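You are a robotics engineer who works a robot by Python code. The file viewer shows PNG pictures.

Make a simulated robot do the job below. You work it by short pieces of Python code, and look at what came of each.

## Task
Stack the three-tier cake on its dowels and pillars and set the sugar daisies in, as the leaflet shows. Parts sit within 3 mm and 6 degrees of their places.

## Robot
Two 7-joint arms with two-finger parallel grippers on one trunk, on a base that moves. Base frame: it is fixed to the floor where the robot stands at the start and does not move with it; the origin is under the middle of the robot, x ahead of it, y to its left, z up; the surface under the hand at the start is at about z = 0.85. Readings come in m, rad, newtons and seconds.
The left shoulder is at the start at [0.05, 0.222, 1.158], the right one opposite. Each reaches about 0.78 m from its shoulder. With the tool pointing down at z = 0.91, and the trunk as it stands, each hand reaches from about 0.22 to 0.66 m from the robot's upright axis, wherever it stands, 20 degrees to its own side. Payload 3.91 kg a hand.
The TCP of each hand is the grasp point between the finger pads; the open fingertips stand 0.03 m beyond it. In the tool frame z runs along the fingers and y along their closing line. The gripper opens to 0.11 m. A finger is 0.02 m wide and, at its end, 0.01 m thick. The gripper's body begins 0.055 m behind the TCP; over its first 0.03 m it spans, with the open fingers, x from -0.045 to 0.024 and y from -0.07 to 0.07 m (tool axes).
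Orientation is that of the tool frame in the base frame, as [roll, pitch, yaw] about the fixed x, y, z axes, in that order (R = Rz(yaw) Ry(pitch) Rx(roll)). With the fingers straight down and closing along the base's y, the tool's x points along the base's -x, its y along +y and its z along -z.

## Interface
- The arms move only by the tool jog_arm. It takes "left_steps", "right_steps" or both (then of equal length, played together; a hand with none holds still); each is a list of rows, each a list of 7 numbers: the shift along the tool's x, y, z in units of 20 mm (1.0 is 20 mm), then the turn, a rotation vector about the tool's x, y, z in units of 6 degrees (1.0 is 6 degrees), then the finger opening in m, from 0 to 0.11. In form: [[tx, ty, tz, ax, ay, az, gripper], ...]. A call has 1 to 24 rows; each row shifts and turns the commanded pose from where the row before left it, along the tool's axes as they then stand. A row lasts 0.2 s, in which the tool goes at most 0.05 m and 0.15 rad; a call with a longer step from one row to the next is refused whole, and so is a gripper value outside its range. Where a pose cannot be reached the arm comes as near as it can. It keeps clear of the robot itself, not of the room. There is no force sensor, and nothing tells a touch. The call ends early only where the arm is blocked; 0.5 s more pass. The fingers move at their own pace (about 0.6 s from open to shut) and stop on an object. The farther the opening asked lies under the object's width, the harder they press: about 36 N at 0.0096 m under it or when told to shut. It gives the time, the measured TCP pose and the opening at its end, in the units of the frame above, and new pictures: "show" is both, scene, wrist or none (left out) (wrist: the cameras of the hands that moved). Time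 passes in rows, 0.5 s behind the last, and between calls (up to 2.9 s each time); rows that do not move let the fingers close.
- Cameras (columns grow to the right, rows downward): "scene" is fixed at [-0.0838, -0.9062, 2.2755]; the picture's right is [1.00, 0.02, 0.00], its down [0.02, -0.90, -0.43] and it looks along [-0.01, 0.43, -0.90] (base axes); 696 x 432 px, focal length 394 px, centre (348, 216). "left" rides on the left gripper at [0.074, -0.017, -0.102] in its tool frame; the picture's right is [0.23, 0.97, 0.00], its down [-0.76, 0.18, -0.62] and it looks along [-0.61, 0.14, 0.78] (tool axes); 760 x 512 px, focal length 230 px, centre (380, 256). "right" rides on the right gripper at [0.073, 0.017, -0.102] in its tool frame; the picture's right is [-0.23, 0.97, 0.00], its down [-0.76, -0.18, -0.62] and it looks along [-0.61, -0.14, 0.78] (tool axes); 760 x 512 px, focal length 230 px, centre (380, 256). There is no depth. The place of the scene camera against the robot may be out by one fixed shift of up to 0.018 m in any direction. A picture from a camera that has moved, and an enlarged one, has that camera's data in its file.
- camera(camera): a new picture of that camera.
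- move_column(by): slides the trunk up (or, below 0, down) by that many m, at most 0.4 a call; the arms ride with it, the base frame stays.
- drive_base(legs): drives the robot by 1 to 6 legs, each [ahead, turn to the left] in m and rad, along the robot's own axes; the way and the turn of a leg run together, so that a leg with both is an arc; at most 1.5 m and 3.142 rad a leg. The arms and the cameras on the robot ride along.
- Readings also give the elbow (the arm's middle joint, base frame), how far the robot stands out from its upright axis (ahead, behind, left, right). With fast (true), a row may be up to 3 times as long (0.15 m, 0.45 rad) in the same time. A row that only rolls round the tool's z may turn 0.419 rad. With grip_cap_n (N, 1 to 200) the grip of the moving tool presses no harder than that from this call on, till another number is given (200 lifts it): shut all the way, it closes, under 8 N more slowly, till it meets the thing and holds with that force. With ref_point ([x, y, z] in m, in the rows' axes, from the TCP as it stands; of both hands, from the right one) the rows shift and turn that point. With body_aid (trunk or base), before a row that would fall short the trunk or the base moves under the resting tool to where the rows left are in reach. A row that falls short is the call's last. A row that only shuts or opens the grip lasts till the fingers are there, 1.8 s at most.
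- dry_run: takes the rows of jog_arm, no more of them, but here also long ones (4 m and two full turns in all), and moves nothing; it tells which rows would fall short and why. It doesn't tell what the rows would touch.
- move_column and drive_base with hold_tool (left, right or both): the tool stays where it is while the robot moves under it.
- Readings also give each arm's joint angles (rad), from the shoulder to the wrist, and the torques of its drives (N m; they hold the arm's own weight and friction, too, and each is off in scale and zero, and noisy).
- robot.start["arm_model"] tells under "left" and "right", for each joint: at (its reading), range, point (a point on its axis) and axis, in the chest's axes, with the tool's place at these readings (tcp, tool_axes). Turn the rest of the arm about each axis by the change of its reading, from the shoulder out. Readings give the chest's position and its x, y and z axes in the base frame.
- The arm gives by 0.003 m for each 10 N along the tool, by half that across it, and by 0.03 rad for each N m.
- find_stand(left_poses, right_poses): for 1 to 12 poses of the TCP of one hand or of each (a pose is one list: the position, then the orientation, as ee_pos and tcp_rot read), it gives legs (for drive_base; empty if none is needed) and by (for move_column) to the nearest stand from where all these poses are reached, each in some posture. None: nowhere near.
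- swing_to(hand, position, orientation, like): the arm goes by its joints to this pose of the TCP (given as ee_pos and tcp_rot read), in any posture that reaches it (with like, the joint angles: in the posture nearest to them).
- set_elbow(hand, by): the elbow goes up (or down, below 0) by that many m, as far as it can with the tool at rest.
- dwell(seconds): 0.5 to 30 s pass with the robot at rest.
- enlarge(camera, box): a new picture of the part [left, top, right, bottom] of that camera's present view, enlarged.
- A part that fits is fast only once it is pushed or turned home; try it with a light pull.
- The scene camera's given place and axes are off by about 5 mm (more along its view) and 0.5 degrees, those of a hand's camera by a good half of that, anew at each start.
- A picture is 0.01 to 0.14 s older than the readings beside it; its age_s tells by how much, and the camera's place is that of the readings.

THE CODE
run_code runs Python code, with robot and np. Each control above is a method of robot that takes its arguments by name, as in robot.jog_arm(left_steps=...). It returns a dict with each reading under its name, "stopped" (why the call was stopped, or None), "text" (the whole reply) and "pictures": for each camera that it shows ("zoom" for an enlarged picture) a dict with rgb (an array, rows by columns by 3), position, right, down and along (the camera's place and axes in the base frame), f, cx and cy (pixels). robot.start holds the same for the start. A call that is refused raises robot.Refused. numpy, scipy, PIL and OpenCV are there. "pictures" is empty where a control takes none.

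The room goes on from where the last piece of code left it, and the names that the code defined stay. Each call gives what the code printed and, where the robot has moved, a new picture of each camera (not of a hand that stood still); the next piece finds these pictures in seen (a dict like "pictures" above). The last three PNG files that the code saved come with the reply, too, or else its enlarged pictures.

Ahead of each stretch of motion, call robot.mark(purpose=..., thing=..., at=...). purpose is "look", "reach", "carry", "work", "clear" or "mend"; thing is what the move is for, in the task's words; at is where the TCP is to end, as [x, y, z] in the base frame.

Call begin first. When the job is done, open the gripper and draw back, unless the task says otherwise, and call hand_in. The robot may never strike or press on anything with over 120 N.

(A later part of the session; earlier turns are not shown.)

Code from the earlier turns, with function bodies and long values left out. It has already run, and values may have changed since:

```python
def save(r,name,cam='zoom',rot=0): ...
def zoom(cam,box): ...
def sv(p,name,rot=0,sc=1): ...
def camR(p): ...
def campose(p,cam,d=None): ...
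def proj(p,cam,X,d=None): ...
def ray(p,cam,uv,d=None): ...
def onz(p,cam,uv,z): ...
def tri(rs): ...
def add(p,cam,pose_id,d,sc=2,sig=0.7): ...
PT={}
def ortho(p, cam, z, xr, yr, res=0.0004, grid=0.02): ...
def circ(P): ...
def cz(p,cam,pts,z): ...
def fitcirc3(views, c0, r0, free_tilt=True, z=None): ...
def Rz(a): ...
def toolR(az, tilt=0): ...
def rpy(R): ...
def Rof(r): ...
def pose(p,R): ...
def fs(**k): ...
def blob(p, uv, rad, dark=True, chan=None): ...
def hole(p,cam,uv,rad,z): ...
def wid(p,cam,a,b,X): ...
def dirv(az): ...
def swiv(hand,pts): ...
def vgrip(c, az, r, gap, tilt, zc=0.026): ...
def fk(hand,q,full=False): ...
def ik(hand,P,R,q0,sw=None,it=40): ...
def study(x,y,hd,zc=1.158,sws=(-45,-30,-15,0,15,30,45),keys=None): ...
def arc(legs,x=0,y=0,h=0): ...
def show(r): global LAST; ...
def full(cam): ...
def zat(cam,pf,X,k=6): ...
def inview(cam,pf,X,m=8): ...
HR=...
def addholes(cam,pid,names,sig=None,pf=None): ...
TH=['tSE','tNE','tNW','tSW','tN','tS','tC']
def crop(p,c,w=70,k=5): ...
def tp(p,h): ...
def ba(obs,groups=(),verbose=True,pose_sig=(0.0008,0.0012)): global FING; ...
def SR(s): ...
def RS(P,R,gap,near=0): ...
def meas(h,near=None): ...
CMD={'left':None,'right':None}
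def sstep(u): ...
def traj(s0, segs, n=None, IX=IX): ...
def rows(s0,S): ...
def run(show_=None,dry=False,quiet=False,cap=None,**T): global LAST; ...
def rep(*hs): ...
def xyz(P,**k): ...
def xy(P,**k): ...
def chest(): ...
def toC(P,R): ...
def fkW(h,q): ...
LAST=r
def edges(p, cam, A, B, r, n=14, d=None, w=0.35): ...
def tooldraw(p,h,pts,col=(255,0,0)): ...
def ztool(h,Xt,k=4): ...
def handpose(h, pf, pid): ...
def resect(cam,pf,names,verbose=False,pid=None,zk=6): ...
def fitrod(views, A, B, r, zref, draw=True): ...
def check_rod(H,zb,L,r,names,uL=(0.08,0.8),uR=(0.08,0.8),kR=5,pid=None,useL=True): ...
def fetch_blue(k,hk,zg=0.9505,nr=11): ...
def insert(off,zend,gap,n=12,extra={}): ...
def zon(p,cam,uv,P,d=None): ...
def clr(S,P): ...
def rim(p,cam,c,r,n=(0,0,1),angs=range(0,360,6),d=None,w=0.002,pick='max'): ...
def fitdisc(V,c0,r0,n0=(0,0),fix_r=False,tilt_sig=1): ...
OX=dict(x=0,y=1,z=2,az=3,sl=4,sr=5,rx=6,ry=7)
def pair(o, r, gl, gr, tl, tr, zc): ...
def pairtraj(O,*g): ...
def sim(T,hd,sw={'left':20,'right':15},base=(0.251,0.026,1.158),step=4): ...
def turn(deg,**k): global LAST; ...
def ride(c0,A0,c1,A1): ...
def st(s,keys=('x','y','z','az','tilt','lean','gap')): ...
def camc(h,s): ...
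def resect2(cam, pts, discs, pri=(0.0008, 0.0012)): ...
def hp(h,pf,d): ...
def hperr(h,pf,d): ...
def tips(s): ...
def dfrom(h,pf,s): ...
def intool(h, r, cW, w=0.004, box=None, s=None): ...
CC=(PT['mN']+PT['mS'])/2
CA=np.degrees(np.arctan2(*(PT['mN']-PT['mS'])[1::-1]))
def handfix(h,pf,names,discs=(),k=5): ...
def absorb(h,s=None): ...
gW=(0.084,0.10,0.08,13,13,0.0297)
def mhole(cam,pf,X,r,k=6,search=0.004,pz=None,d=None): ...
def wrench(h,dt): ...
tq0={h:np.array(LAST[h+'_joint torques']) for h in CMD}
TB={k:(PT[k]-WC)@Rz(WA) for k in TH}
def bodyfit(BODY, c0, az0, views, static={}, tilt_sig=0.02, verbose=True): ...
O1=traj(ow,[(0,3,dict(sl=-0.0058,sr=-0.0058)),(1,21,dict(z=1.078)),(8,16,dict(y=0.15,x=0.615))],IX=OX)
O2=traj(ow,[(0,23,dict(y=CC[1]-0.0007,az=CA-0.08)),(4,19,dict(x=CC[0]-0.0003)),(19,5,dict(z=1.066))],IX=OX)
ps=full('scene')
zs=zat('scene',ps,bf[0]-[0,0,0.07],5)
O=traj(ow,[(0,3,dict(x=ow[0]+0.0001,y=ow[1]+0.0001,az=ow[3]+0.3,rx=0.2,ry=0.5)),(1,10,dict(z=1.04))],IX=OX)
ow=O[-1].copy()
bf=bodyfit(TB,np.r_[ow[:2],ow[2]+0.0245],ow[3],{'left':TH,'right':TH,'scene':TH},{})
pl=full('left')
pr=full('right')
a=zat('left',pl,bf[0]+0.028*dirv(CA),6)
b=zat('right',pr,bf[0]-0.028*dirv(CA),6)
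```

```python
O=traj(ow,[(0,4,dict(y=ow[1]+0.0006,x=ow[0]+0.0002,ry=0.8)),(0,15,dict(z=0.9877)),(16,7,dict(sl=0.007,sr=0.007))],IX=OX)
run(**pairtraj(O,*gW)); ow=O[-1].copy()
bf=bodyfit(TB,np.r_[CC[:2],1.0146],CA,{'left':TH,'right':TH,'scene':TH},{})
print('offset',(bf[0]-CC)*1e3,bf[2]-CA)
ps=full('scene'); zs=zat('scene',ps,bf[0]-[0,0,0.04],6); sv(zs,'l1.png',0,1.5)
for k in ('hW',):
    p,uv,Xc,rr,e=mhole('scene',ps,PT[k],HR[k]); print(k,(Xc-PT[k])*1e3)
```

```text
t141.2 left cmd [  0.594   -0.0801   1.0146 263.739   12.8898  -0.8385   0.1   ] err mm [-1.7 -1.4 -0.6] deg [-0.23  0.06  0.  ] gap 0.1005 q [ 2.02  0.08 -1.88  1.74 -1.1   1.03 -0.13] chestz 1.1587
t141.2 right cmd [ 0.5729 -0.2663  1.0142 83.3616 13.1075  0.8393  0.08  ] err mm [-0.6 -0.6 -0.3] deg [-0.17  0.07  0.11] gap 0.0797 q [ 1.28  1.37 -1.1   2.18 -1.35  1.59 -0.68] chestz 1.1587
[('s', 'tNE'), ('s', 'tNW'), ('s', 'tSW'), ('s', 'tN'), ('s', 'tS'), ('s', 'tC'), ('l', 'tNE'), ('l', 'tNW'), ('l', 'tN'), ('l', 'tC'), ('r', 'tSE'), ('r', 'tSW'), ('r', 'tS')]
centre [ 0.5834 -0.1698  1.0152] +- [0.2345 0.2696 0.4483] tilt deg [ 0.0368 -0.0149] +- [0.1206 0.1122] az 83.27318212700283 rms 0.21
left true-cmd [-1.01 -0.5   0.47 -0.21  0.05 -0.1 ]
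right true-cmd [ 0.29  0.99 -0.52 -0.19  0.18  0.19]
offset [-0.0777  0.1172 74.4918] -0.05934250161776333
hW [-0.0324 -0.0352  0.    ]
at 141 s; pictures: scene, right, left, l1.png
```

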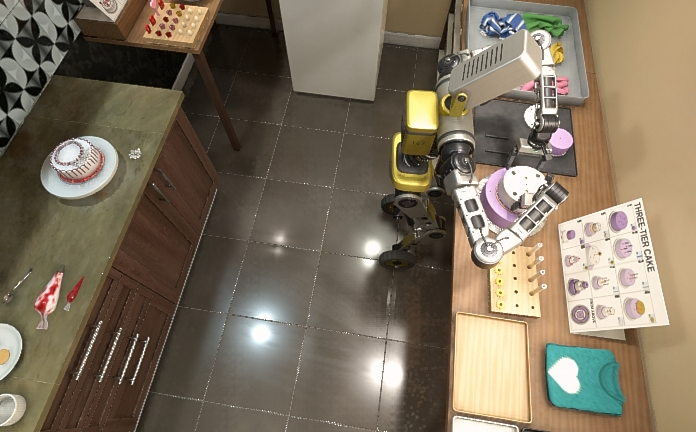

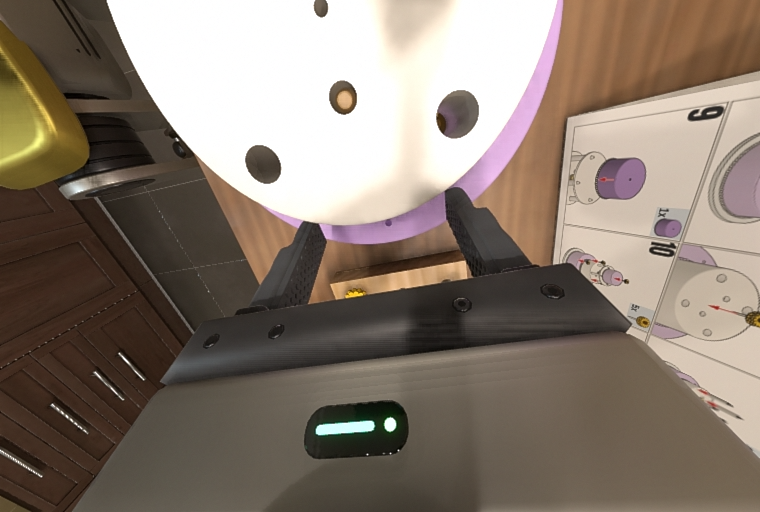

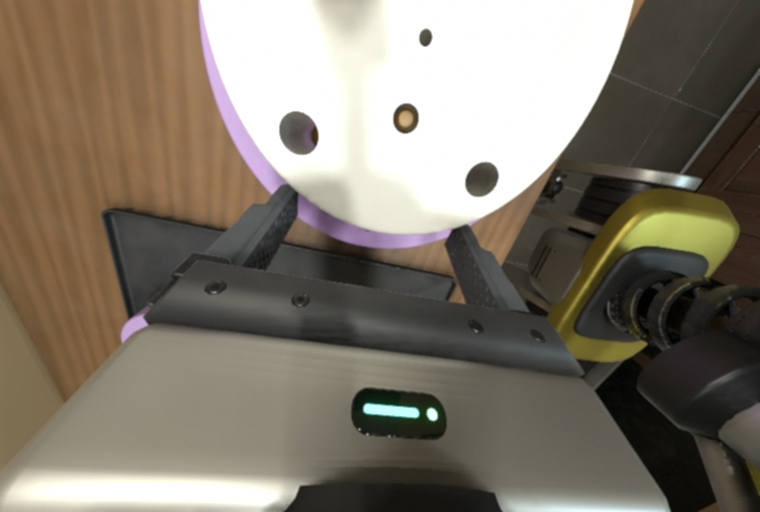

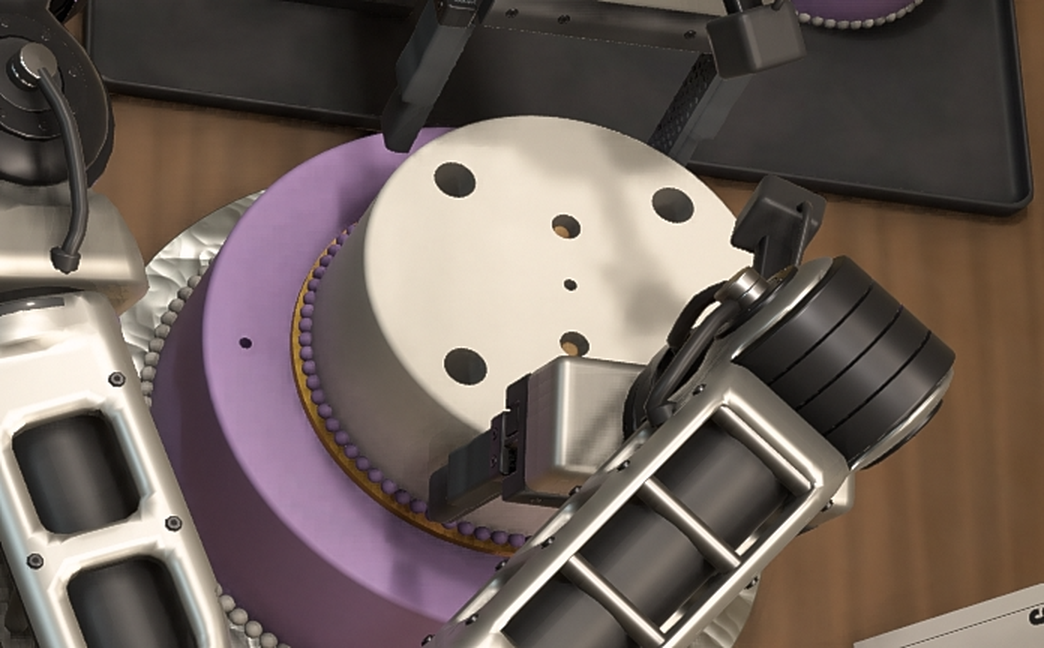

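```python
absorb('left',bf[3]['left']); absorb('right',bf[3]['right'])
UC=bf[0].copy(); UC[2]=1.015; UAZ=bf[2]
UH=[]
for k in TH:
    n='u'+k[1:]; PT[n]=UC+Rz(UAZ)@TB[k]; HR[n]=HR[k]; UH.append(n)
c,A=chest(); want=np.array([0.63,0.11,1.13]); pre_=c+Rz(20)@(want-c); print(pre_)
TL=traj(CMD['left'],[(0,14,dict(y=pre_[1],x=pre_[0],lean=0,az=260+20,gap=0.09)),(0,10,dict(z=pre_[2])),(1,13,dict(tilt=52))])
if run(dry=True,left=TL):
    robot.mark(purpose='clear',thing='white tier',at=pre_.tolist()); run(left=TL)
    robot.mark(purpose='reach',thing='sugar daisy',at=(PT['D1']+[0,0,0.02]).tolist())
    ride(*turn(-20))
```

```text
[0.5785 0.2348 1.13  ]
dry 14 every row is in reach
t144.3 left cmd [  0.5785   0.2348   1.13   280.      52.       0.       0.09  ] err mm [-2.2  0.4 -0.4] deg [ 0.02 -0.03  0.44] gap 0.0895 q [ 2.08  1.64 -1.7   2.25 -0.78  1.17 -0.72] chestz 1.1593
stopped None chest [0.251  0.0262 1.1593] -22.744158257556165
t146.1 left cmd [  0.6299   0.1114   1.13   260.2078  52.       0.       0.09  ] err mm [-1.6  0.5  0.6] deg [-0.02 -0.03  0.32] gap 0.0895 q [ 2.08  1.64 -1.7   2.25 -0.78  1.16 -0.72] chestz 1.1593
t146.1 right cmd [ 0.455  -0.3578  1.0138 63.3918 13.2206  0.9804  0.08  ] err mm [-0.3  0.3 -1. ] deg [-0.02 -0.1   0.03] gap 0.0797 q [ 1.28  1.37 -1.1   2.19 -1.35  1.59 -0.68] chestz 1.1593
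at 146 s; pictures: scene, right, left
```

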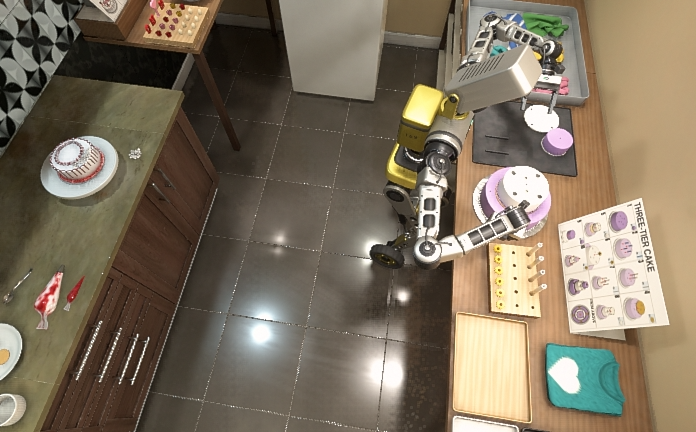

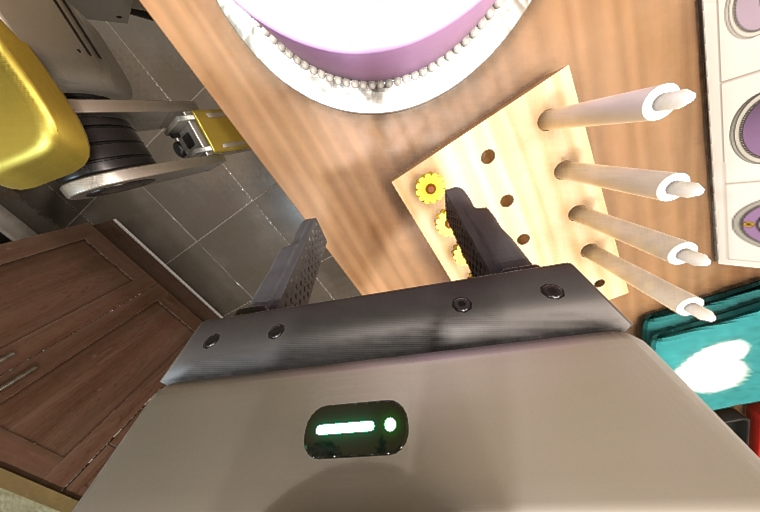

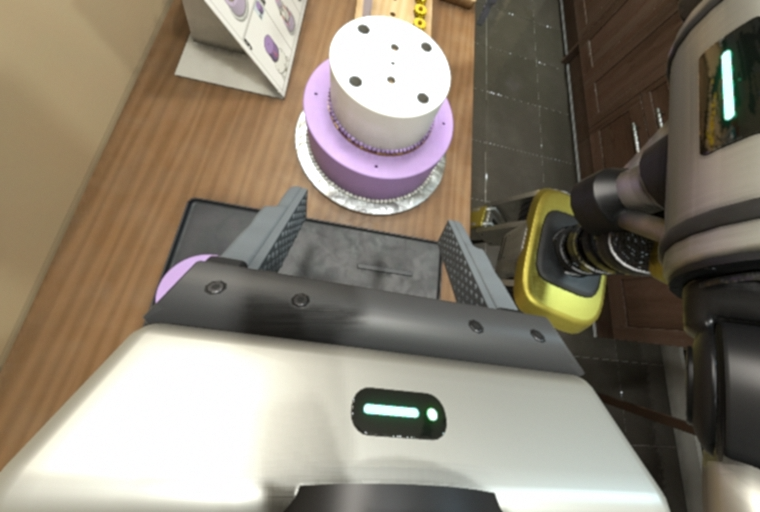

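```python
D=PT['D1']; RZ=PT['c1'][2]; print(D,RZ)
S=traj(CMD['right'],[(0,7,xy(D,az=83.3,tilt=0,lean=0,gap=0.044)),(2,9,dict(z=RZ+0.0335))])
run(right=S)
pr=full('right'); a=ztool('right',[0,0,0.025],3.5); sv(a,'l1.png',0,2)
print(proj(tp(a,'right'),'right',np.array([0,0,0.0335-(D[2]-RZ)]))*2)
```

```text
[ 0.4924 -0.3758  0.8927] 0.8806482080665687
t148.5 right cmd [ 0.4924 -0.3758  0.9141 83.3     0.      0.      0.044 ] err mm [-1.2 -0.  -0.7] deg [ 0.12 -0.    0.09] gap 0.0435 q [ 1.14  1.15 -1.25  2.06 -1.76  1.58 -0.98] chestz 1.1593
[762.5321 537.9205]
at 149 s; pictures: scene, right, l1.png
```

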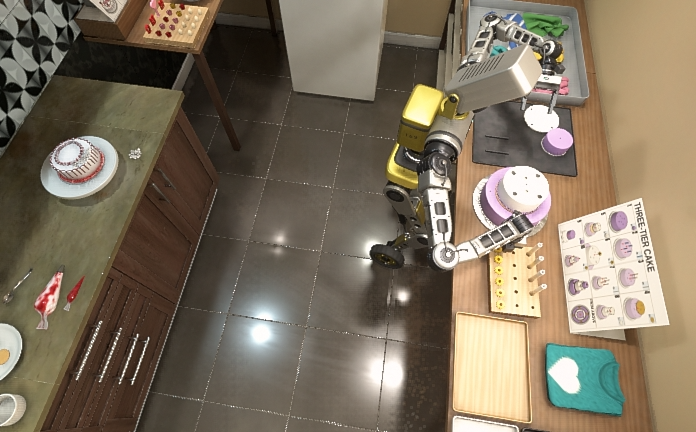

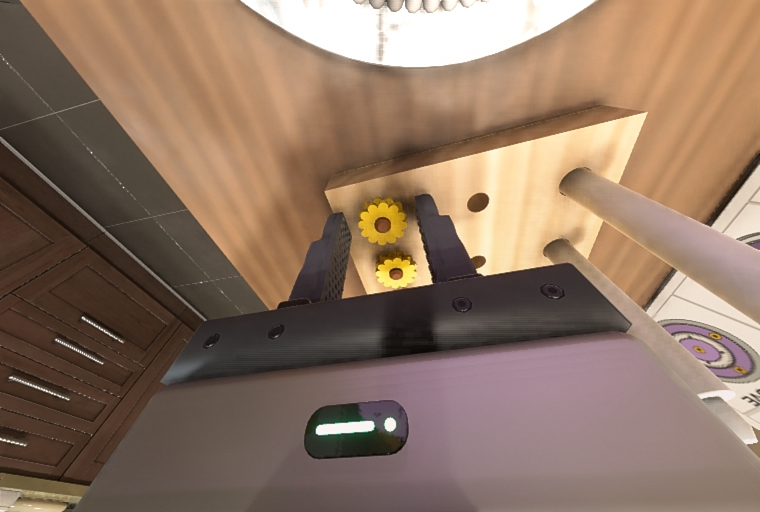

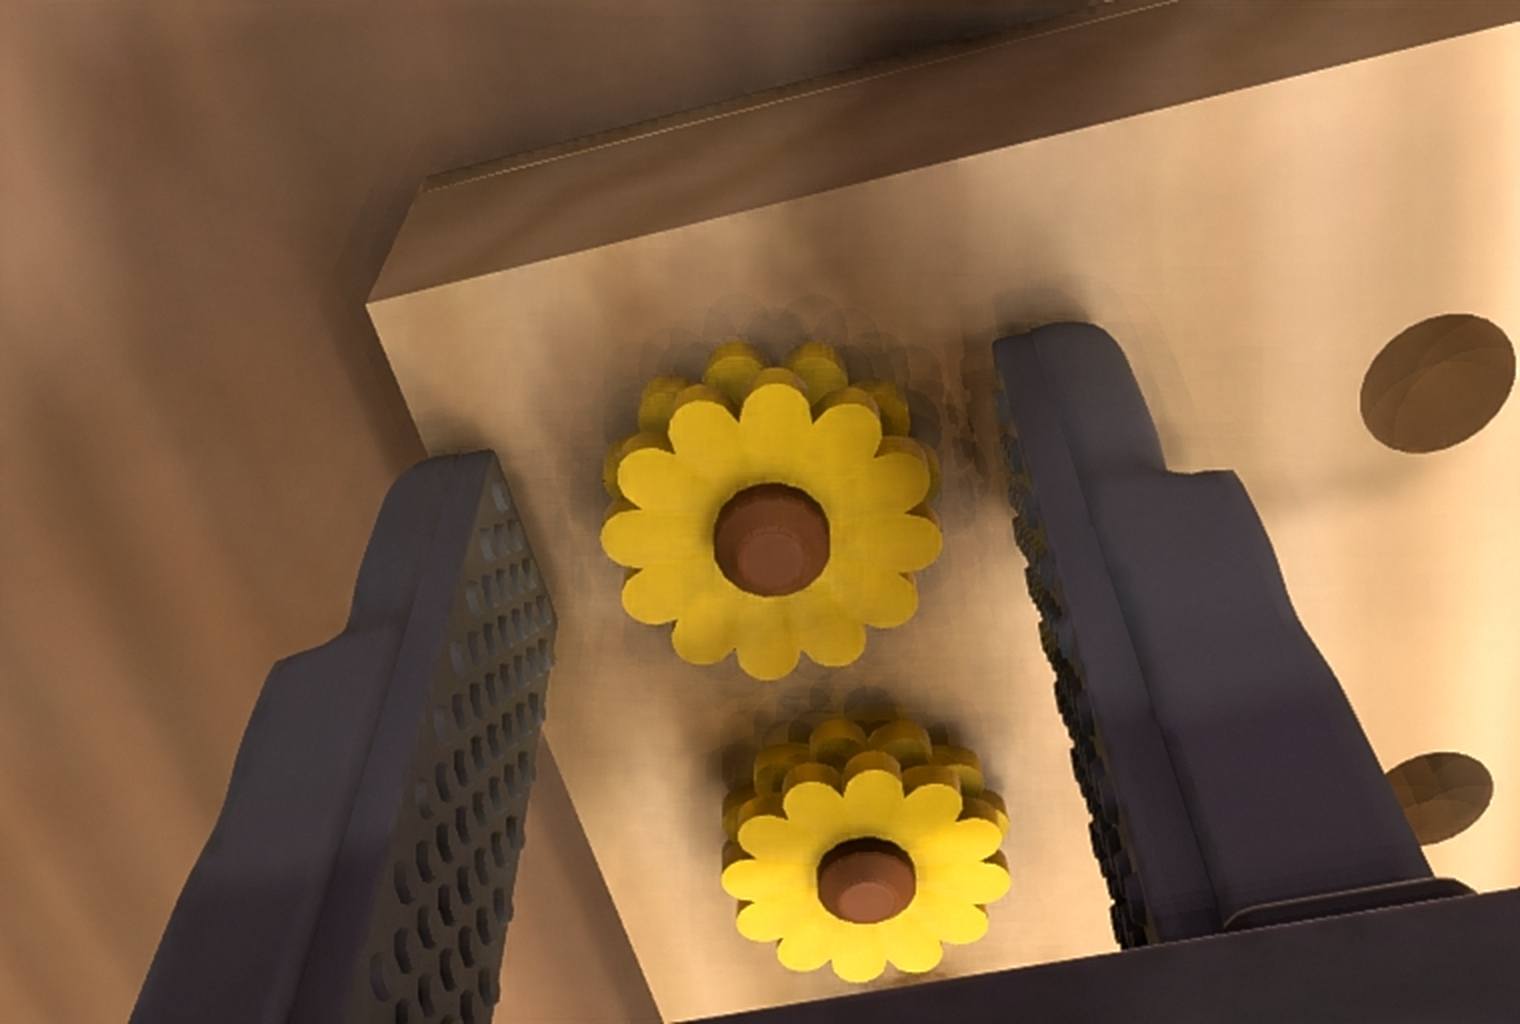

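```python
pts=[(a,PT[k],np.array(v)/2) for k,v in dict(D1=(771,562),D2=(868,898),c1=(366,304),c1b=(428,178)).items()]
dR=resect2('right',pts,[]); sR=hperr('right',pr,dR)
def onzd(p,cam,uv,z,d): 
    o,v=ray(p,cam,uv,d); return o+v*(z-o[2])/v[2]
for z in (0.888,0.889,0.890,0.891): print(z,circ([onzd(a,'right',np.array(u_)/2,z,dR) for u_ in [(602,537),(941,541),(776,383),(768,680)]]),D)
sv(a,'l1.png',0,0.2)
```

```text
right d [ 0.9438 -1.0125  2.0411  0.318   0.1074 -1.1545] med 0.9181490731878788 8
right true-cmd [-0.89 -0.18 -2.86  0.13  0.13  0.26]
0.888 (array([ 0.4917, -0.3775]), np.float64(0.01516548461300002), np.float64(6.844470834641014e-05)) [ 0.4924 -0.3758  0.8927]
0.889 (array([ 0.4919, -0.377 ]), np.float64(0.015043038156290286), np.float64(6.789208425487733e-05)) [ 0.4924 -0.3758  0.8927]
0.89 (array([ 0.4921, -0.3764]), np.float64(0.01492059169957688), np.float64(6.733946016857992e-05)) [ 0.4924 -0.3758  0.8927]
0.891 (array([ 0.4923, -0.3758]), np.float64(0.014798145242856896), np.float64(6.678683608937926e-05)) [ 0.4924 -0.3758  0.8927]
at 149 s; pictures: l1.png
```

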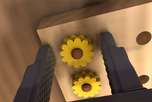

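```python
c=CMD['right']; run(right=traj(c,[(0,1,dict(x=c[0]+0.0007)),(1,1,dict(gap=0.024))]))
H=PT['uC']; zpick=CMD['right'][2]
robot.mark(purpose='carry',thing='sugar daisy',at=[H[0],H[1],1.048])
S=traj(CMD['right'],[(0,11,dict(z=zpick+H[2]-RZ+0.036)),(4,11,xy(H+[0.0005,0.0005,0]))]); print(np.round(S[:,:3],3).T)
run(right=S)
pl=full('left'); pr=full('right'); ps=full('scene')
a=zat('right',pr,H+[0,0,0.025],4); b=zat('left',pl,H+[0,0,0.02],6); sv(a,'l1.png',0,2); sv(b,'l2.png',0,2); zs=zat('scene',ps,H+[0,0,0.02],6); sv(zs,'l3.png',0,1.5)
```

```text
t149.2 right cmd [ 0.4931 -0.3758  0.9141 83.3     0.      0.      0.024 ] err mm [-2.1 -0.8 -1.2] deg [ 0.12 -0.    0.09] gap 0.0279 q [ 1.14  1.15 -1.25  2.05 -1.76  1.58 -0.98] chestz 1.1593
[[ 0.493  0.493  0.493  0.493  0.495  0.5    0.509  0.52   0.532  0.545  0.557  0.568  0.577  0.582  0.584]
 [-0.376 -0.376 -0.376 -0.376 -0.372 -0.359 -0.34  -0.315 -0.287 -0.258 -0.23  -0.205 -0.186 -0.173 -0.169]
 [ 0.918  0.928  0.944  0.964  0.987  1.011  1.035  1.055  1.071  1.081  1.084  1.084  1.084  1.084  1.084]]
t152.6 right cmd [ 0.5839 -0.1693  1.0845 83.3     0.      0.      0.024 ] err mm [ 0.   2.2 -0.2] deg [-0.05 -0.06  0.15] gap 0.0278 q [ 1.77  0.43 -1.42  1.82 -1.33  1.75 -0.42] chestz 1.1594
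at 153 s; pictures: scene, right, l1.png, l2.png, l3.png
```

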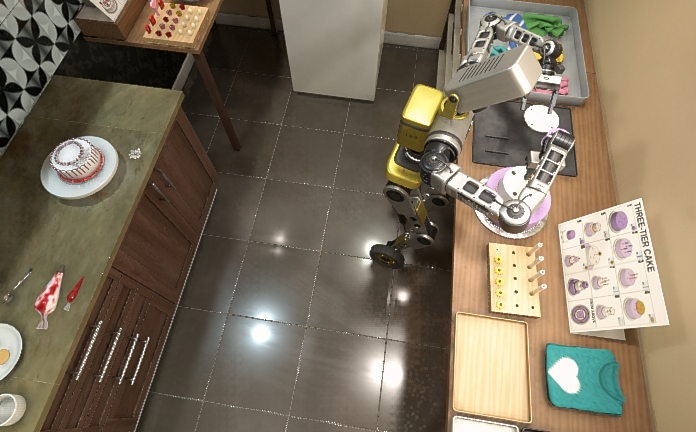

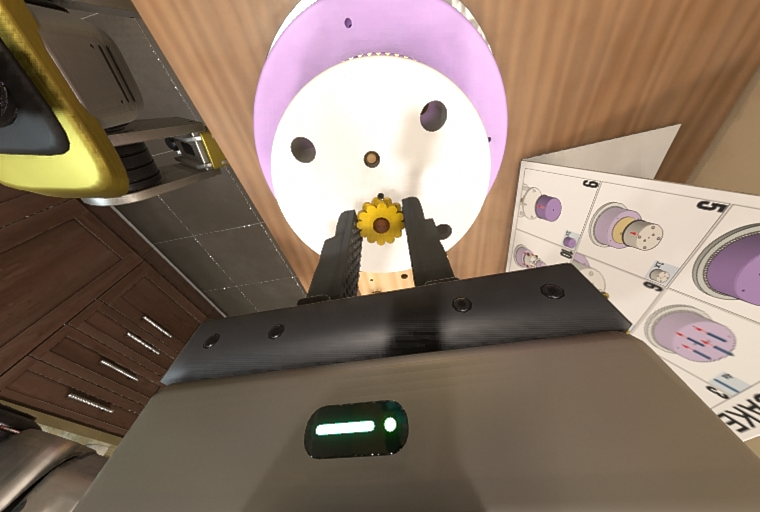

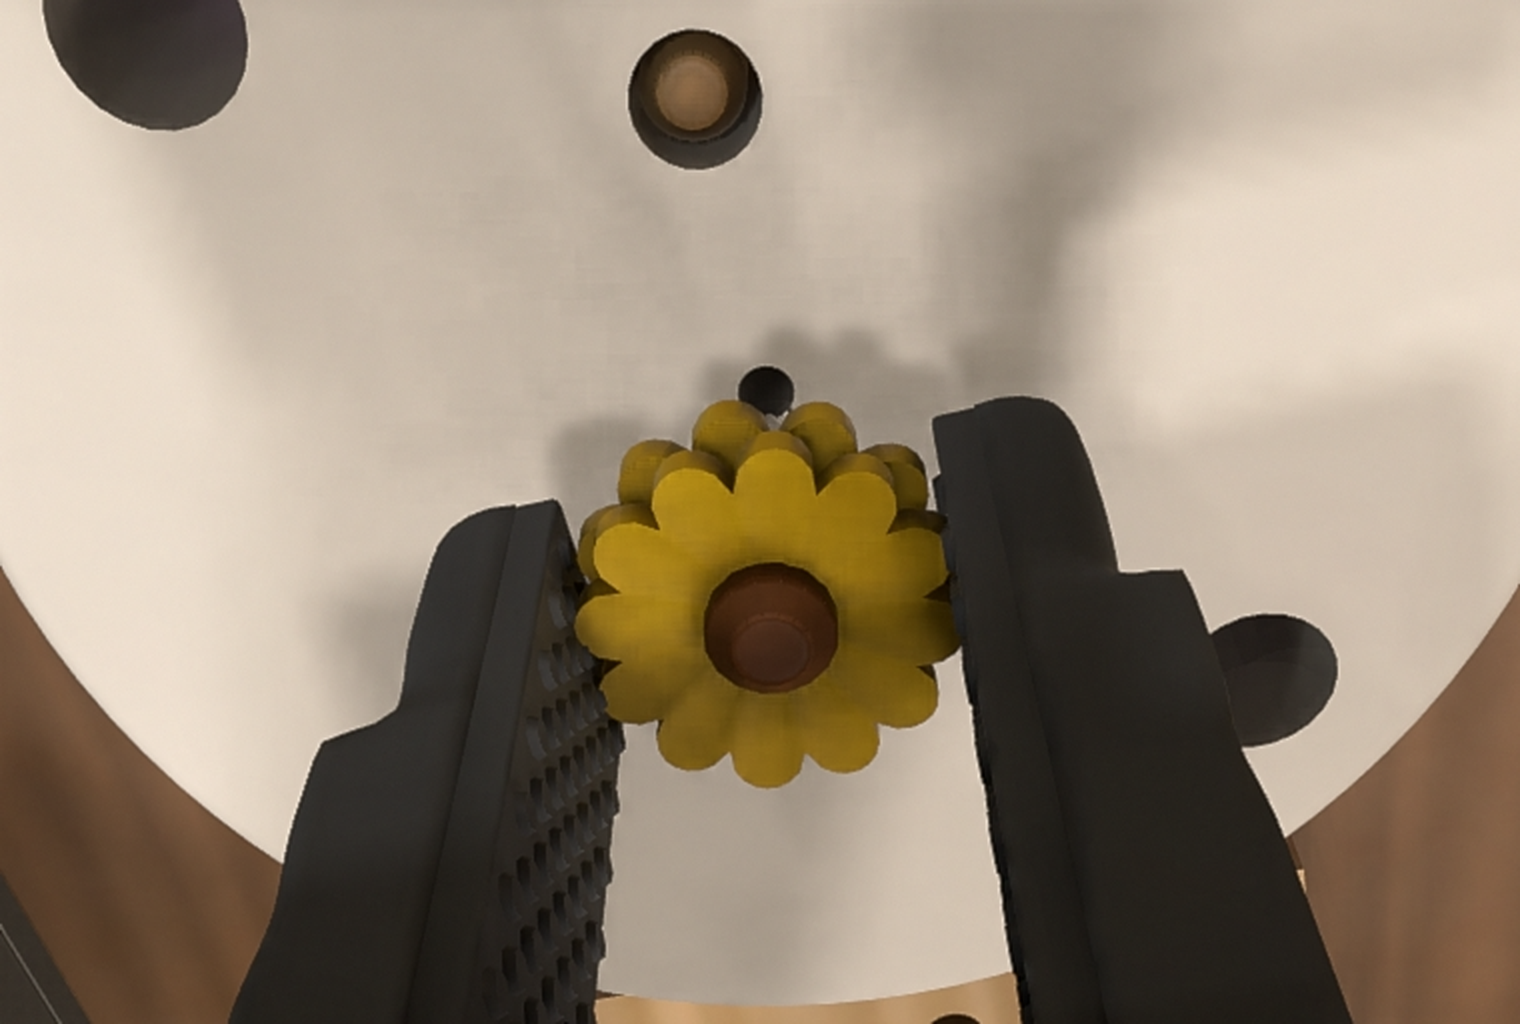

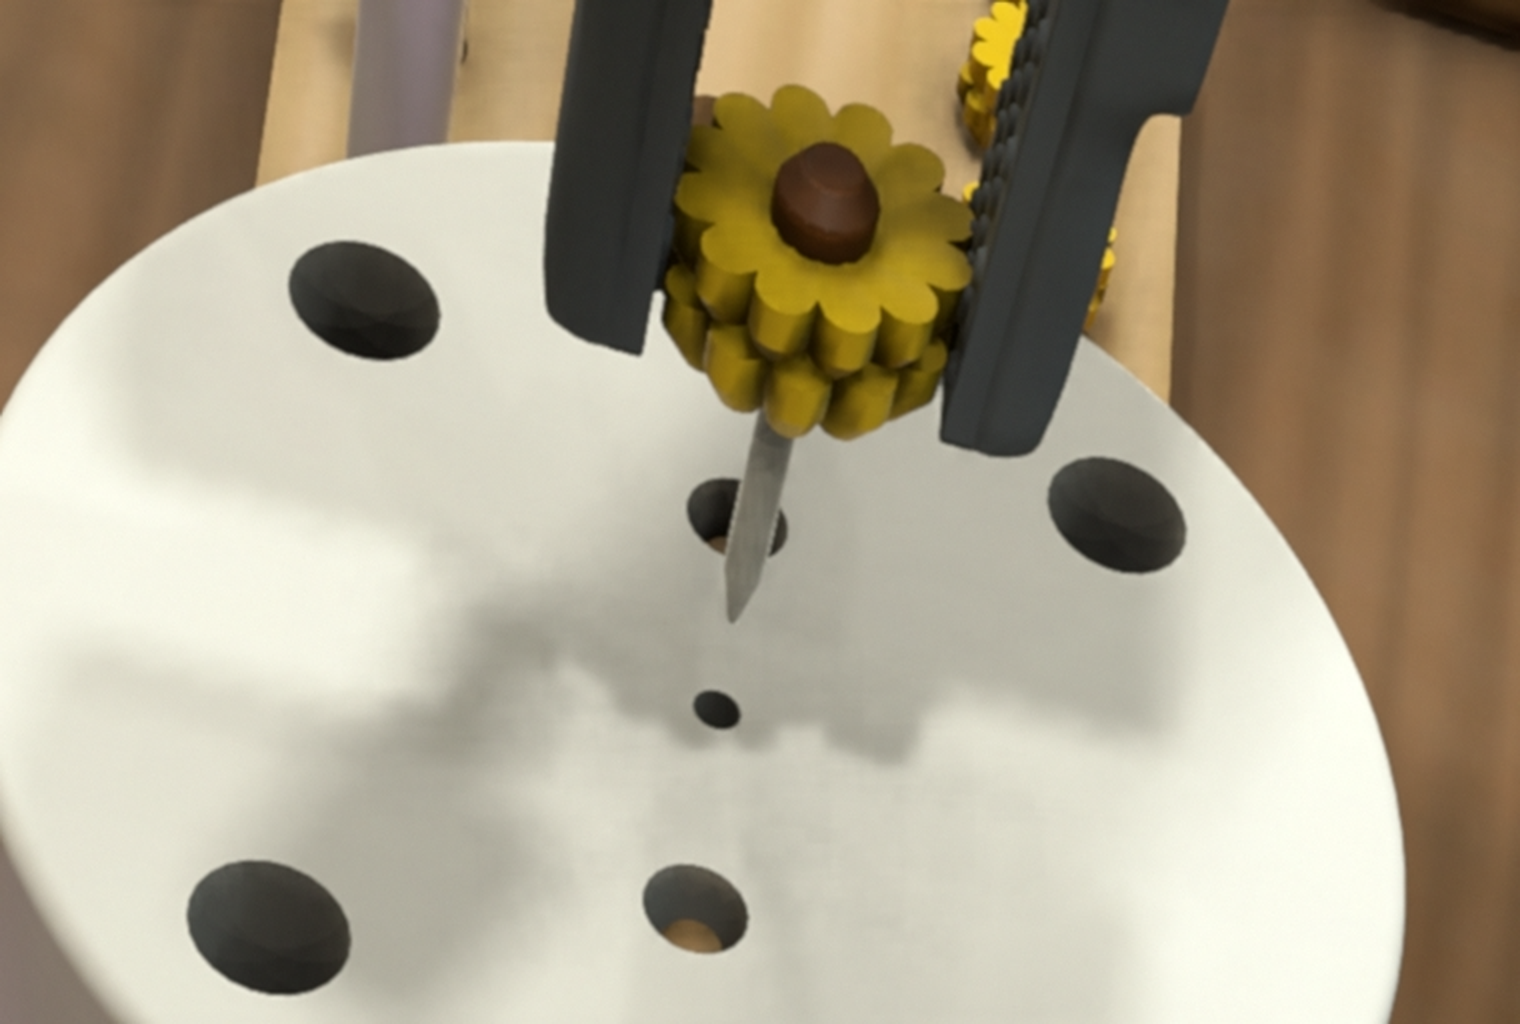

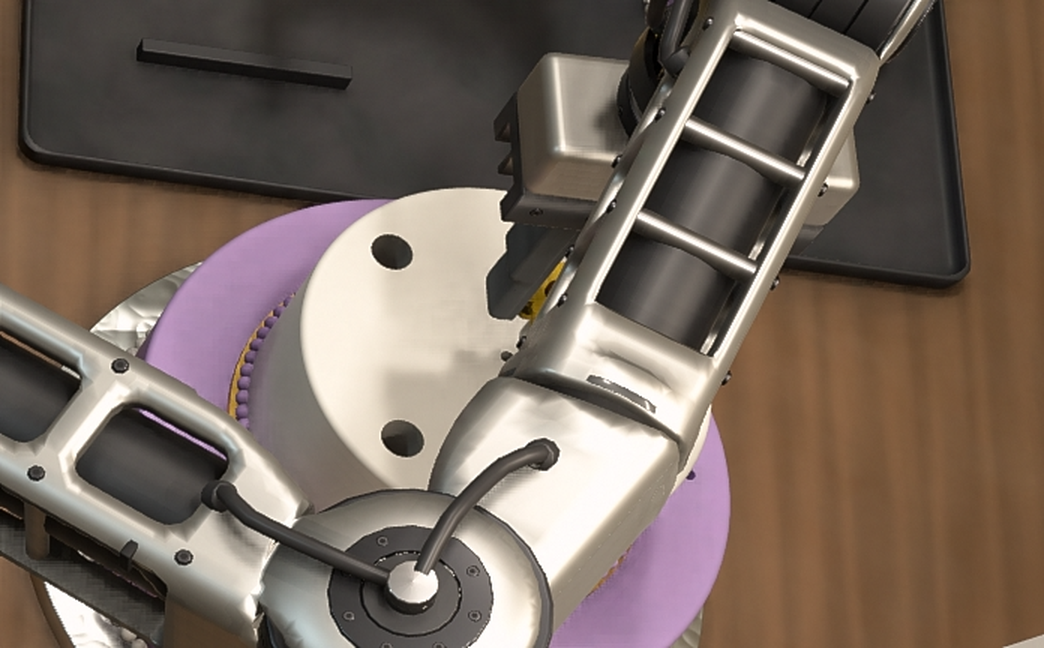

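```python
dR=resect('right',pr,['uNE','uNW','uN','hN','hE'],True); dL=resect('left',pl,UH+['hN','hE','hW'],True)
sR=hperr('right',pr,dR)
top=tri([ray(a,'right',np.array((771,650))/2,dR),ray(b,'left',np.array((830,165))/2,dL)]); print('top',top,(top-H)*1e3)
tip=zon(b,'left',np.array((732,623))/2,top,dL); print('tip if plumb',tip,(tip-H)*1e3)
tip2=tri([ray(a,'right',np.array((771,414))/2,dR),ray(b,'left',np.array((732,623))/2,dL)]); print('tip tri',(tip2-H)*1e3)
pet=tri([ray(a,'right',np.array((776,448))/2,dR),ray(b,'left',np.array((846,333))/2,dL)]); print('petal',pet,np.linalg.norm((pet-top)[:2]))
for z in (pet[2],): print(circ([onzd(a,'right',np.array(u_)/2,z,dR) for u_ in [(576,624),(776,448),(767,788),(958,629)]]))
print('in tool',SR(sR).T@(top-sR[:3])*1e3); print(zon(b,'left',np.array((797,437))/2,top+0.0135*dirv(98),dL))
sv(a,'l1.png',0,0.2)
```

```text
right ['uNE', 'uNW', 'uN', 'hN'] d [-0.0971  0.5339  0.6141  0.9292  0.0429  1.127 ] rms 0.35
left ['uSE', 'uNE', 'uNW', 'uSW', 'uN', 'uS', 'uC', 'hN', 'hE', 'hW'] d [ 0.7404  0.2391  0.4483 -0.0994 -0.7288  0.6977] rms 0.25
right true-cmd [ 0.63  1.92 -0.54  0.05  0.02  0.11]
top [ 0.5846 -0.1675  1.0663] [ 1.2643  2.2824 51.3388]
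tip if plumb [ 0.5844 -0.1675  1.0258] [ 1.0246  2.3326 10.8255]
tip tri [ 1.203   2.5577 10.9904]
petal [ 0.5863 -0.1534  1.0626] 0.014196371091912172
(array([ 0.584 , -0.1678]), np.float64(0.014815250562433904), np.float64(0.00020616881686143923))
in tool [-0.1245  0.188  17.6208]
[ 0.5849 -0.1546  1.0526]
at 153 s; pictures: l1.png
```

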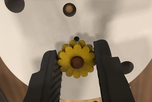

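```python
c=CMD['right']
S=traj(c,[(0,3,dict(x=c[0]-0.0011,y=c[1]-0.0023)),(1,9,dict(z=c[2]-0.0355)),(11,1,dict(gap=0.042))])
run(right=S)
pl=full('left'); b=zat('left',pl,H+[0,0,0.01],6); sv(b,'l2.png',0,2)
```

```text
t155.2 right cmd [ 0.5828 -0.1716  1.049  83.3     0.      0.      0.042 ] err mm [-0.7  0.   0.7] deg [-0.05 -0.06  0.15] gap 0.0418 q [ 1.71  0.45 -1.46  1.86 -1.4   1.7  -0.42] chestz 1.1594
at 155 s; pictures: scene, right, l2.png
```

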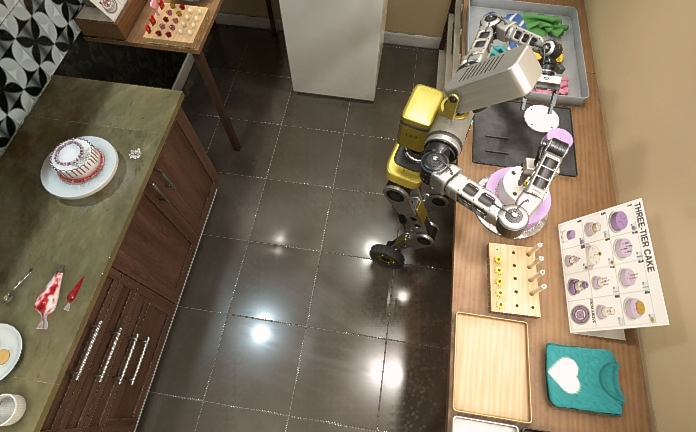

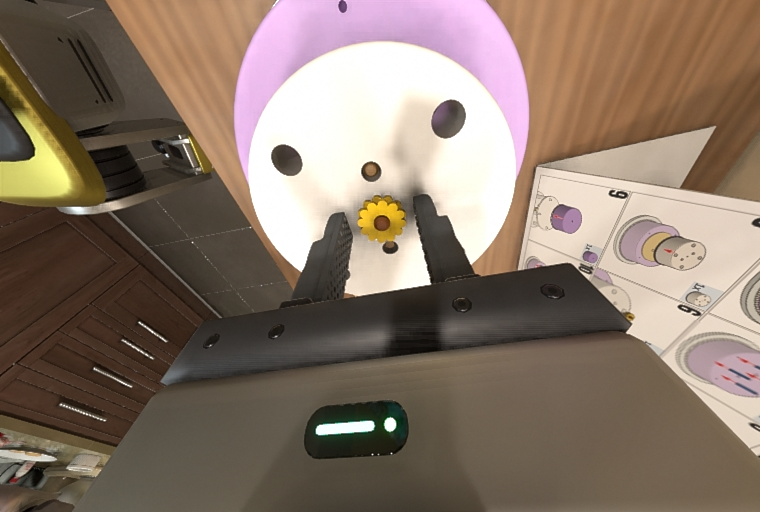

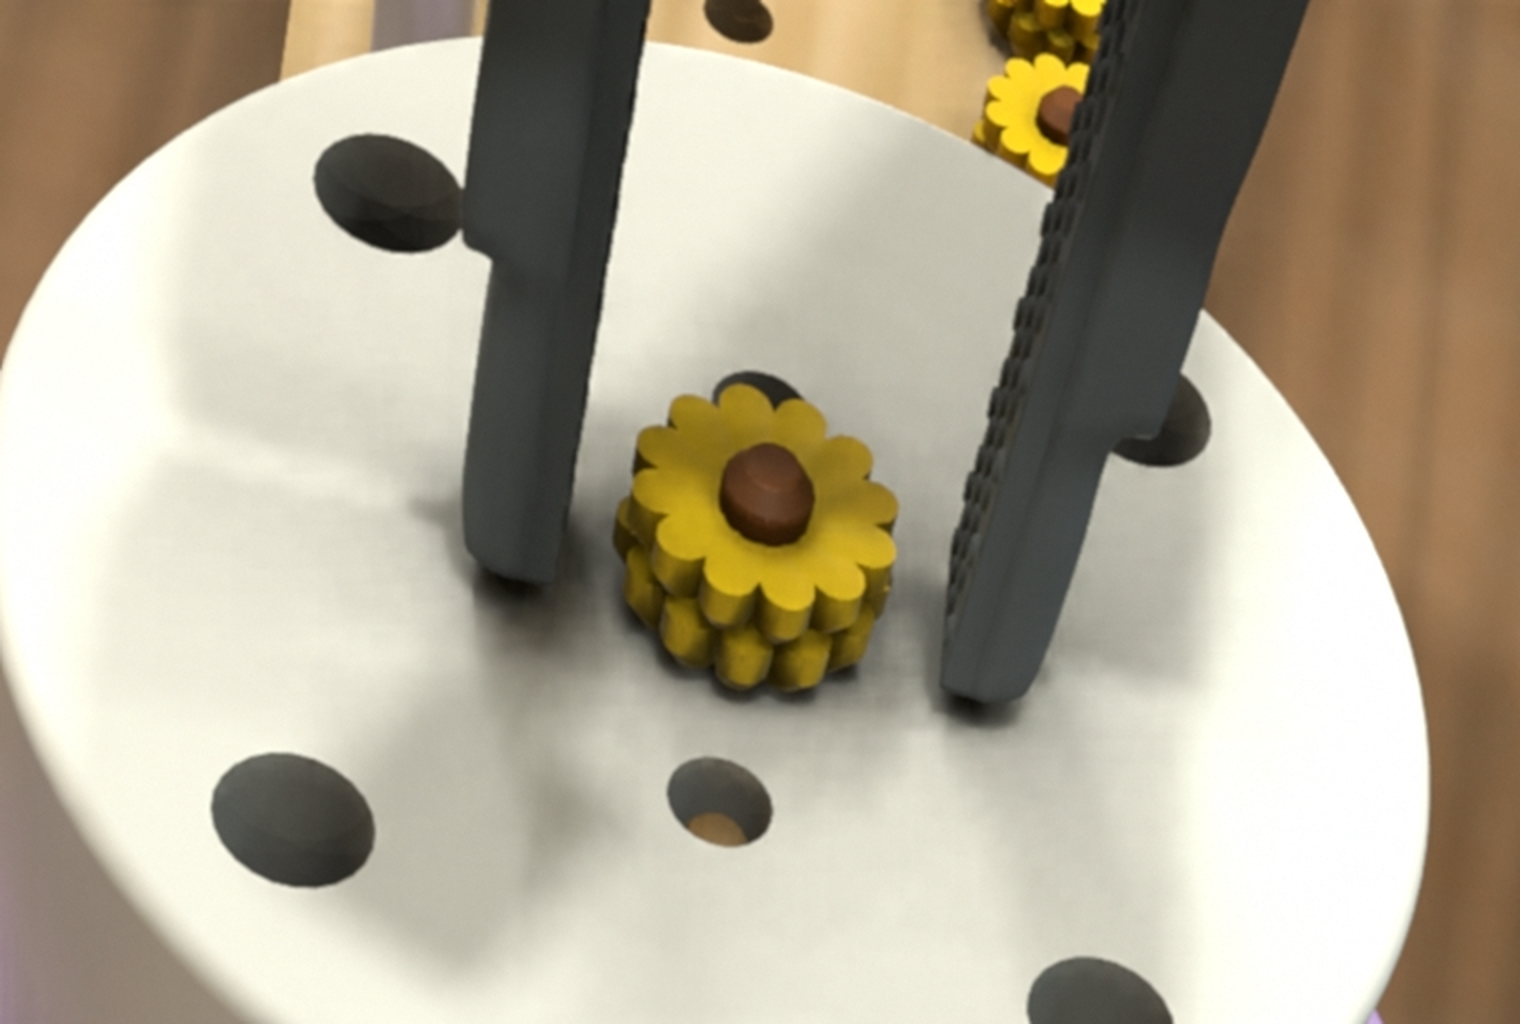

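```python
dL=resect('left',pl,['uSE','uNE','uNW','hN','hE','hW'],True); print('daisy top',(zon(b,'left',np.array((770,464))/2,H,dL)-H)*1e3)
def plan_pillar(k,hk,via=None,zup=None):
    B=PT[k]; H=PT[hk]; zg=0.984; c=CMD['right']; n=int(6+np.linalg.norm((B-c[:3])[:2])/0.05)
    S1_=traj(c,[(0,5,dict(z=zup)),(3,n,xy(B,az=-6.3)),(4,3,dict(gap=0.034)),(n-2,8,dict(z=zg)),(n+7,1,dict(gap=0.007))]) if zup<1.1 else traj(c,[(0,5,dict(z=zup)),(3,n,xy(B,az=-6.3)),(4,3,dict(gap=0.034)),(n-4,10,dict(z=zg)),(n+7,1,dict(gap=0.007))])
    m=int(6+np.linalg.norm((H-B)[:2])/0.04); segs=[(0,11,dict(z=1.174)),(6,m,dict(y=H[1]-0.0008)),(m+3,4,dict(z=1.158))]
    segs+=[(6,m,dict(x=H[0]-0.0005))] if via is None else [(5,m//2,dict(x=via)),(m,7,dict(x=H[0]-0.0005))]
    S2_=traj(S1_[-1],segs)
    # clearance of the pillar's foot over the cake and of the fingertips over the pillar
    Q=np.vstack([np.linspace(S2_[i,:3],S2_[i+1,:3],8) for i in range(len(S2_)-1)]); rr=np.linalg.norm(Q[:,:2]-CC[:2],axis=1); foot=Q[:,2]-0.131
    print('rows',len(S1_),len(S2_),'foot over tiers',(foot[rr<0.14].min()-0.941).round(3),(foot[rr<0.1].min()-1.015).round(3),{u_:round(clr(S2_,PT[u_]),3) for u_ in ('uSE','uNE','uNW','uSW','uC') if u_!=hk})
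    dd=np.linalg.norm(S1_[:,:2]-B[:2],axis=1); print('side offset when tips reach pin height',dd[S1_[:,2]<1.03].max().round(4))
    return S1_,S2_
def do_pillar(k,hk,S1_,S2_):
    B=PT[k]; H=PT[hk]
    robot.mark(purpose='reach',thing='pillar',at=S1_[-1,:3].tolist()); run(right=S1_)
    robot.mark(purpose='carry',thing='pillar',at=[H[0],H[1],1.078]); run(right=S2_)
S1_,S2_=plan_pillar('P1','uSE',zup=1.075)
S1_=traj(CMD['right'],[(0,4,dict(z=1.075)),(2,11,xy(PT['P1'])),(1,14,dict(az=-6.3)),(4,3,dict(gap=0.034)),(11,8,dict(z=0.984)),(20,1,dict(gap=0.007))])
run(dry=True,right=np.vstack([S1_,S2_])); print(np.round(S1_[:,:4],3).T)
sv(a,'l1.png',0,0.2)
```

```text
left ['uSE', 'uNE', 'uNW', 'hN', 'hE', 'hW'] d [ 0.6844  0.2894  0.4751 -0.0819 -0.6743  0.6176] rms 0.38
daisy top [ 0.3362 -0.0706 14.3854]
rows 18 17 foot over tiers 0.086 0.012 {'uNE': np.float64(0.09), 'uNW': np.float64(0.126), 'uSW': np.float64(0.089), 'uC': np.float64(0.063)}
side offset when tips reach pin height 0.0054
Traceback (most recent call last):
  File "code72", line 20, in <module>
    run(dry=True,right=np.vstack([S1_,S2_])); print(np.round(S1_[:,:4],3).T)
    ~~~^^^^^^^^^^^^^^^^^^^^^^^^^^^^^^^^^^^^^
  File "code22", line 72, in run
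    assert a<0.05 and (np.linalg.norm(r[~roll,3:6],axis=1)*np.radians(6)<0.15).all(),(h,a,b)
           ^^^^^^^^^^^^^^^^^^^^^^^^^^^^^^^^^^^^^^^^^^^^^^^^^^^^^^^^^^^^^^^^^^^^^^^^^
AssertionError: ('right', np.float64(0.03166604065096873), np.float64(0.17399078825634431))
at 155 s; pictures: 596_zoom.png, 597_zoom.png, 598_zoom.png
```

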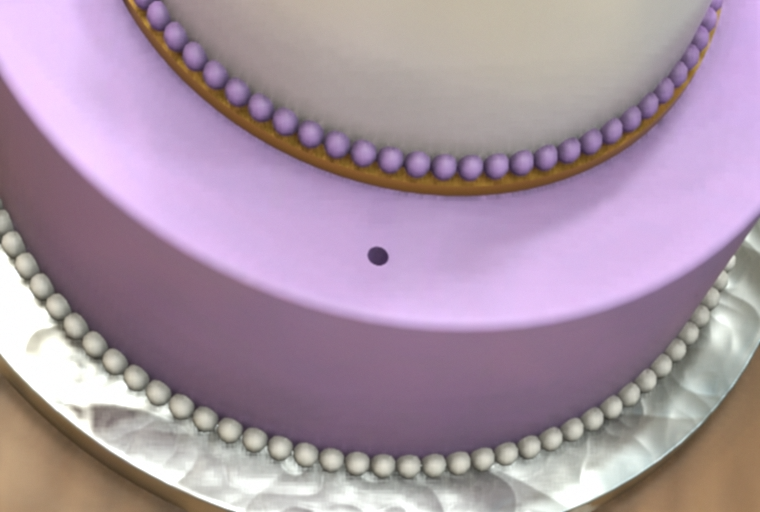

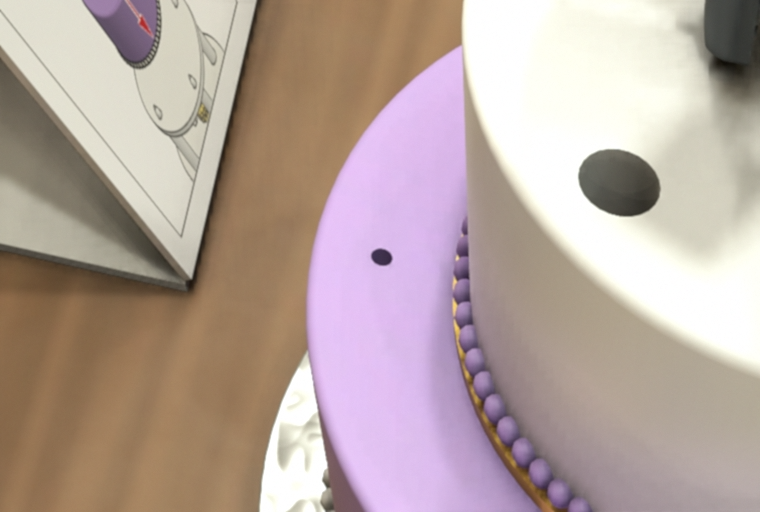

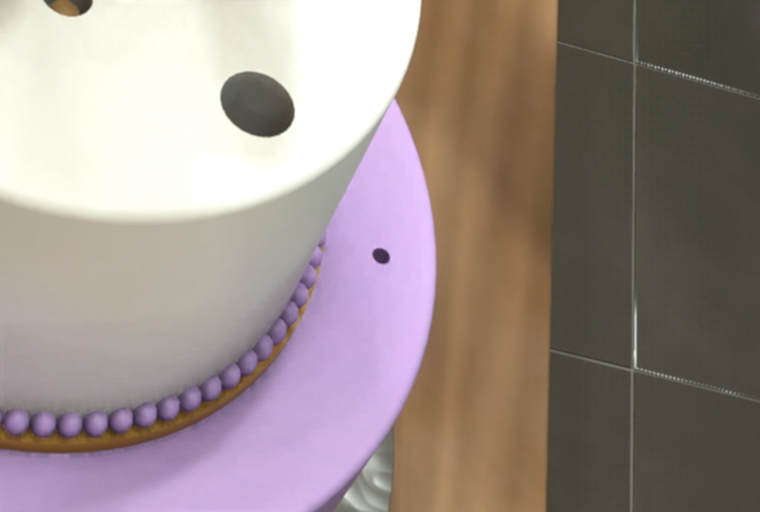

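```python
S1_=traj(CMD['right'],[(0,4,dict(z=1.075)),(2,12,xy(PT['P1'])),(1,17,dict(az=-6.3)),(5,3,dict(gap=0.034)),(12,8,dict(z=0.984)),(21,1,dict(gap=0.007))])
PN=['uSE','uNE','uNW','uSW','uN','uS','hN','hE','hW','hS']
if run(dry=True,right=np.vstack([S1_,S2_])):
    do_pillar('P1','uSE',S1_,S2_)
    off,tl=check_rod(PT['uSE'],1.027,0.10,0.008,PN,uL=(0.04,0.4),uR=(0.04,0.85),kR=4)
```

```text
dry 39 every row is in reach
t160.0 right cmd [ 0.6064 -0.3929  0.984  -6.3     0.      0.      0.007 ] err mm [-1.4 -0.4  0.7] deg [-0.12 -0.17  0.03] gap 0.0147 q [ 1.62  0.83 -1.58  1.58 -1.54  1.6   0.46] chestz 1.1552
t163.7 right cmd [ 0.622  -0.2202  1.158  -6.3     0.      0.      0.007 ] err mm [ 0.5  1.  -0.9] deg [-0.06 -0.29  0.03] gap 0.0147 q [ 2.07  0.43 -1.64  1.52 -1.12  1.74  0.82] chestz 1.1583
right ['uNE', 'uNW', 'uN', 'hE', 'hS'] d [-0.0932 -0.7919 -1.1827  0.6338 -0.4575  0.9816] rms 0.28
left ['uSE', 'uNE', 'uNW', 'uSW', 'uN', 'hN', 'hE', 'hW'] d [ 0.8818  0.451   0.4831 -0.0586 -0.7806  0.4494] rms 0.41
rod n 54 inl 44 r 7.98 tilt deg [ 0.07 -0.05]
tip offset mm [-0.2899 -0.3792]
at 164 s; pictures: scene, right, l1.png
```

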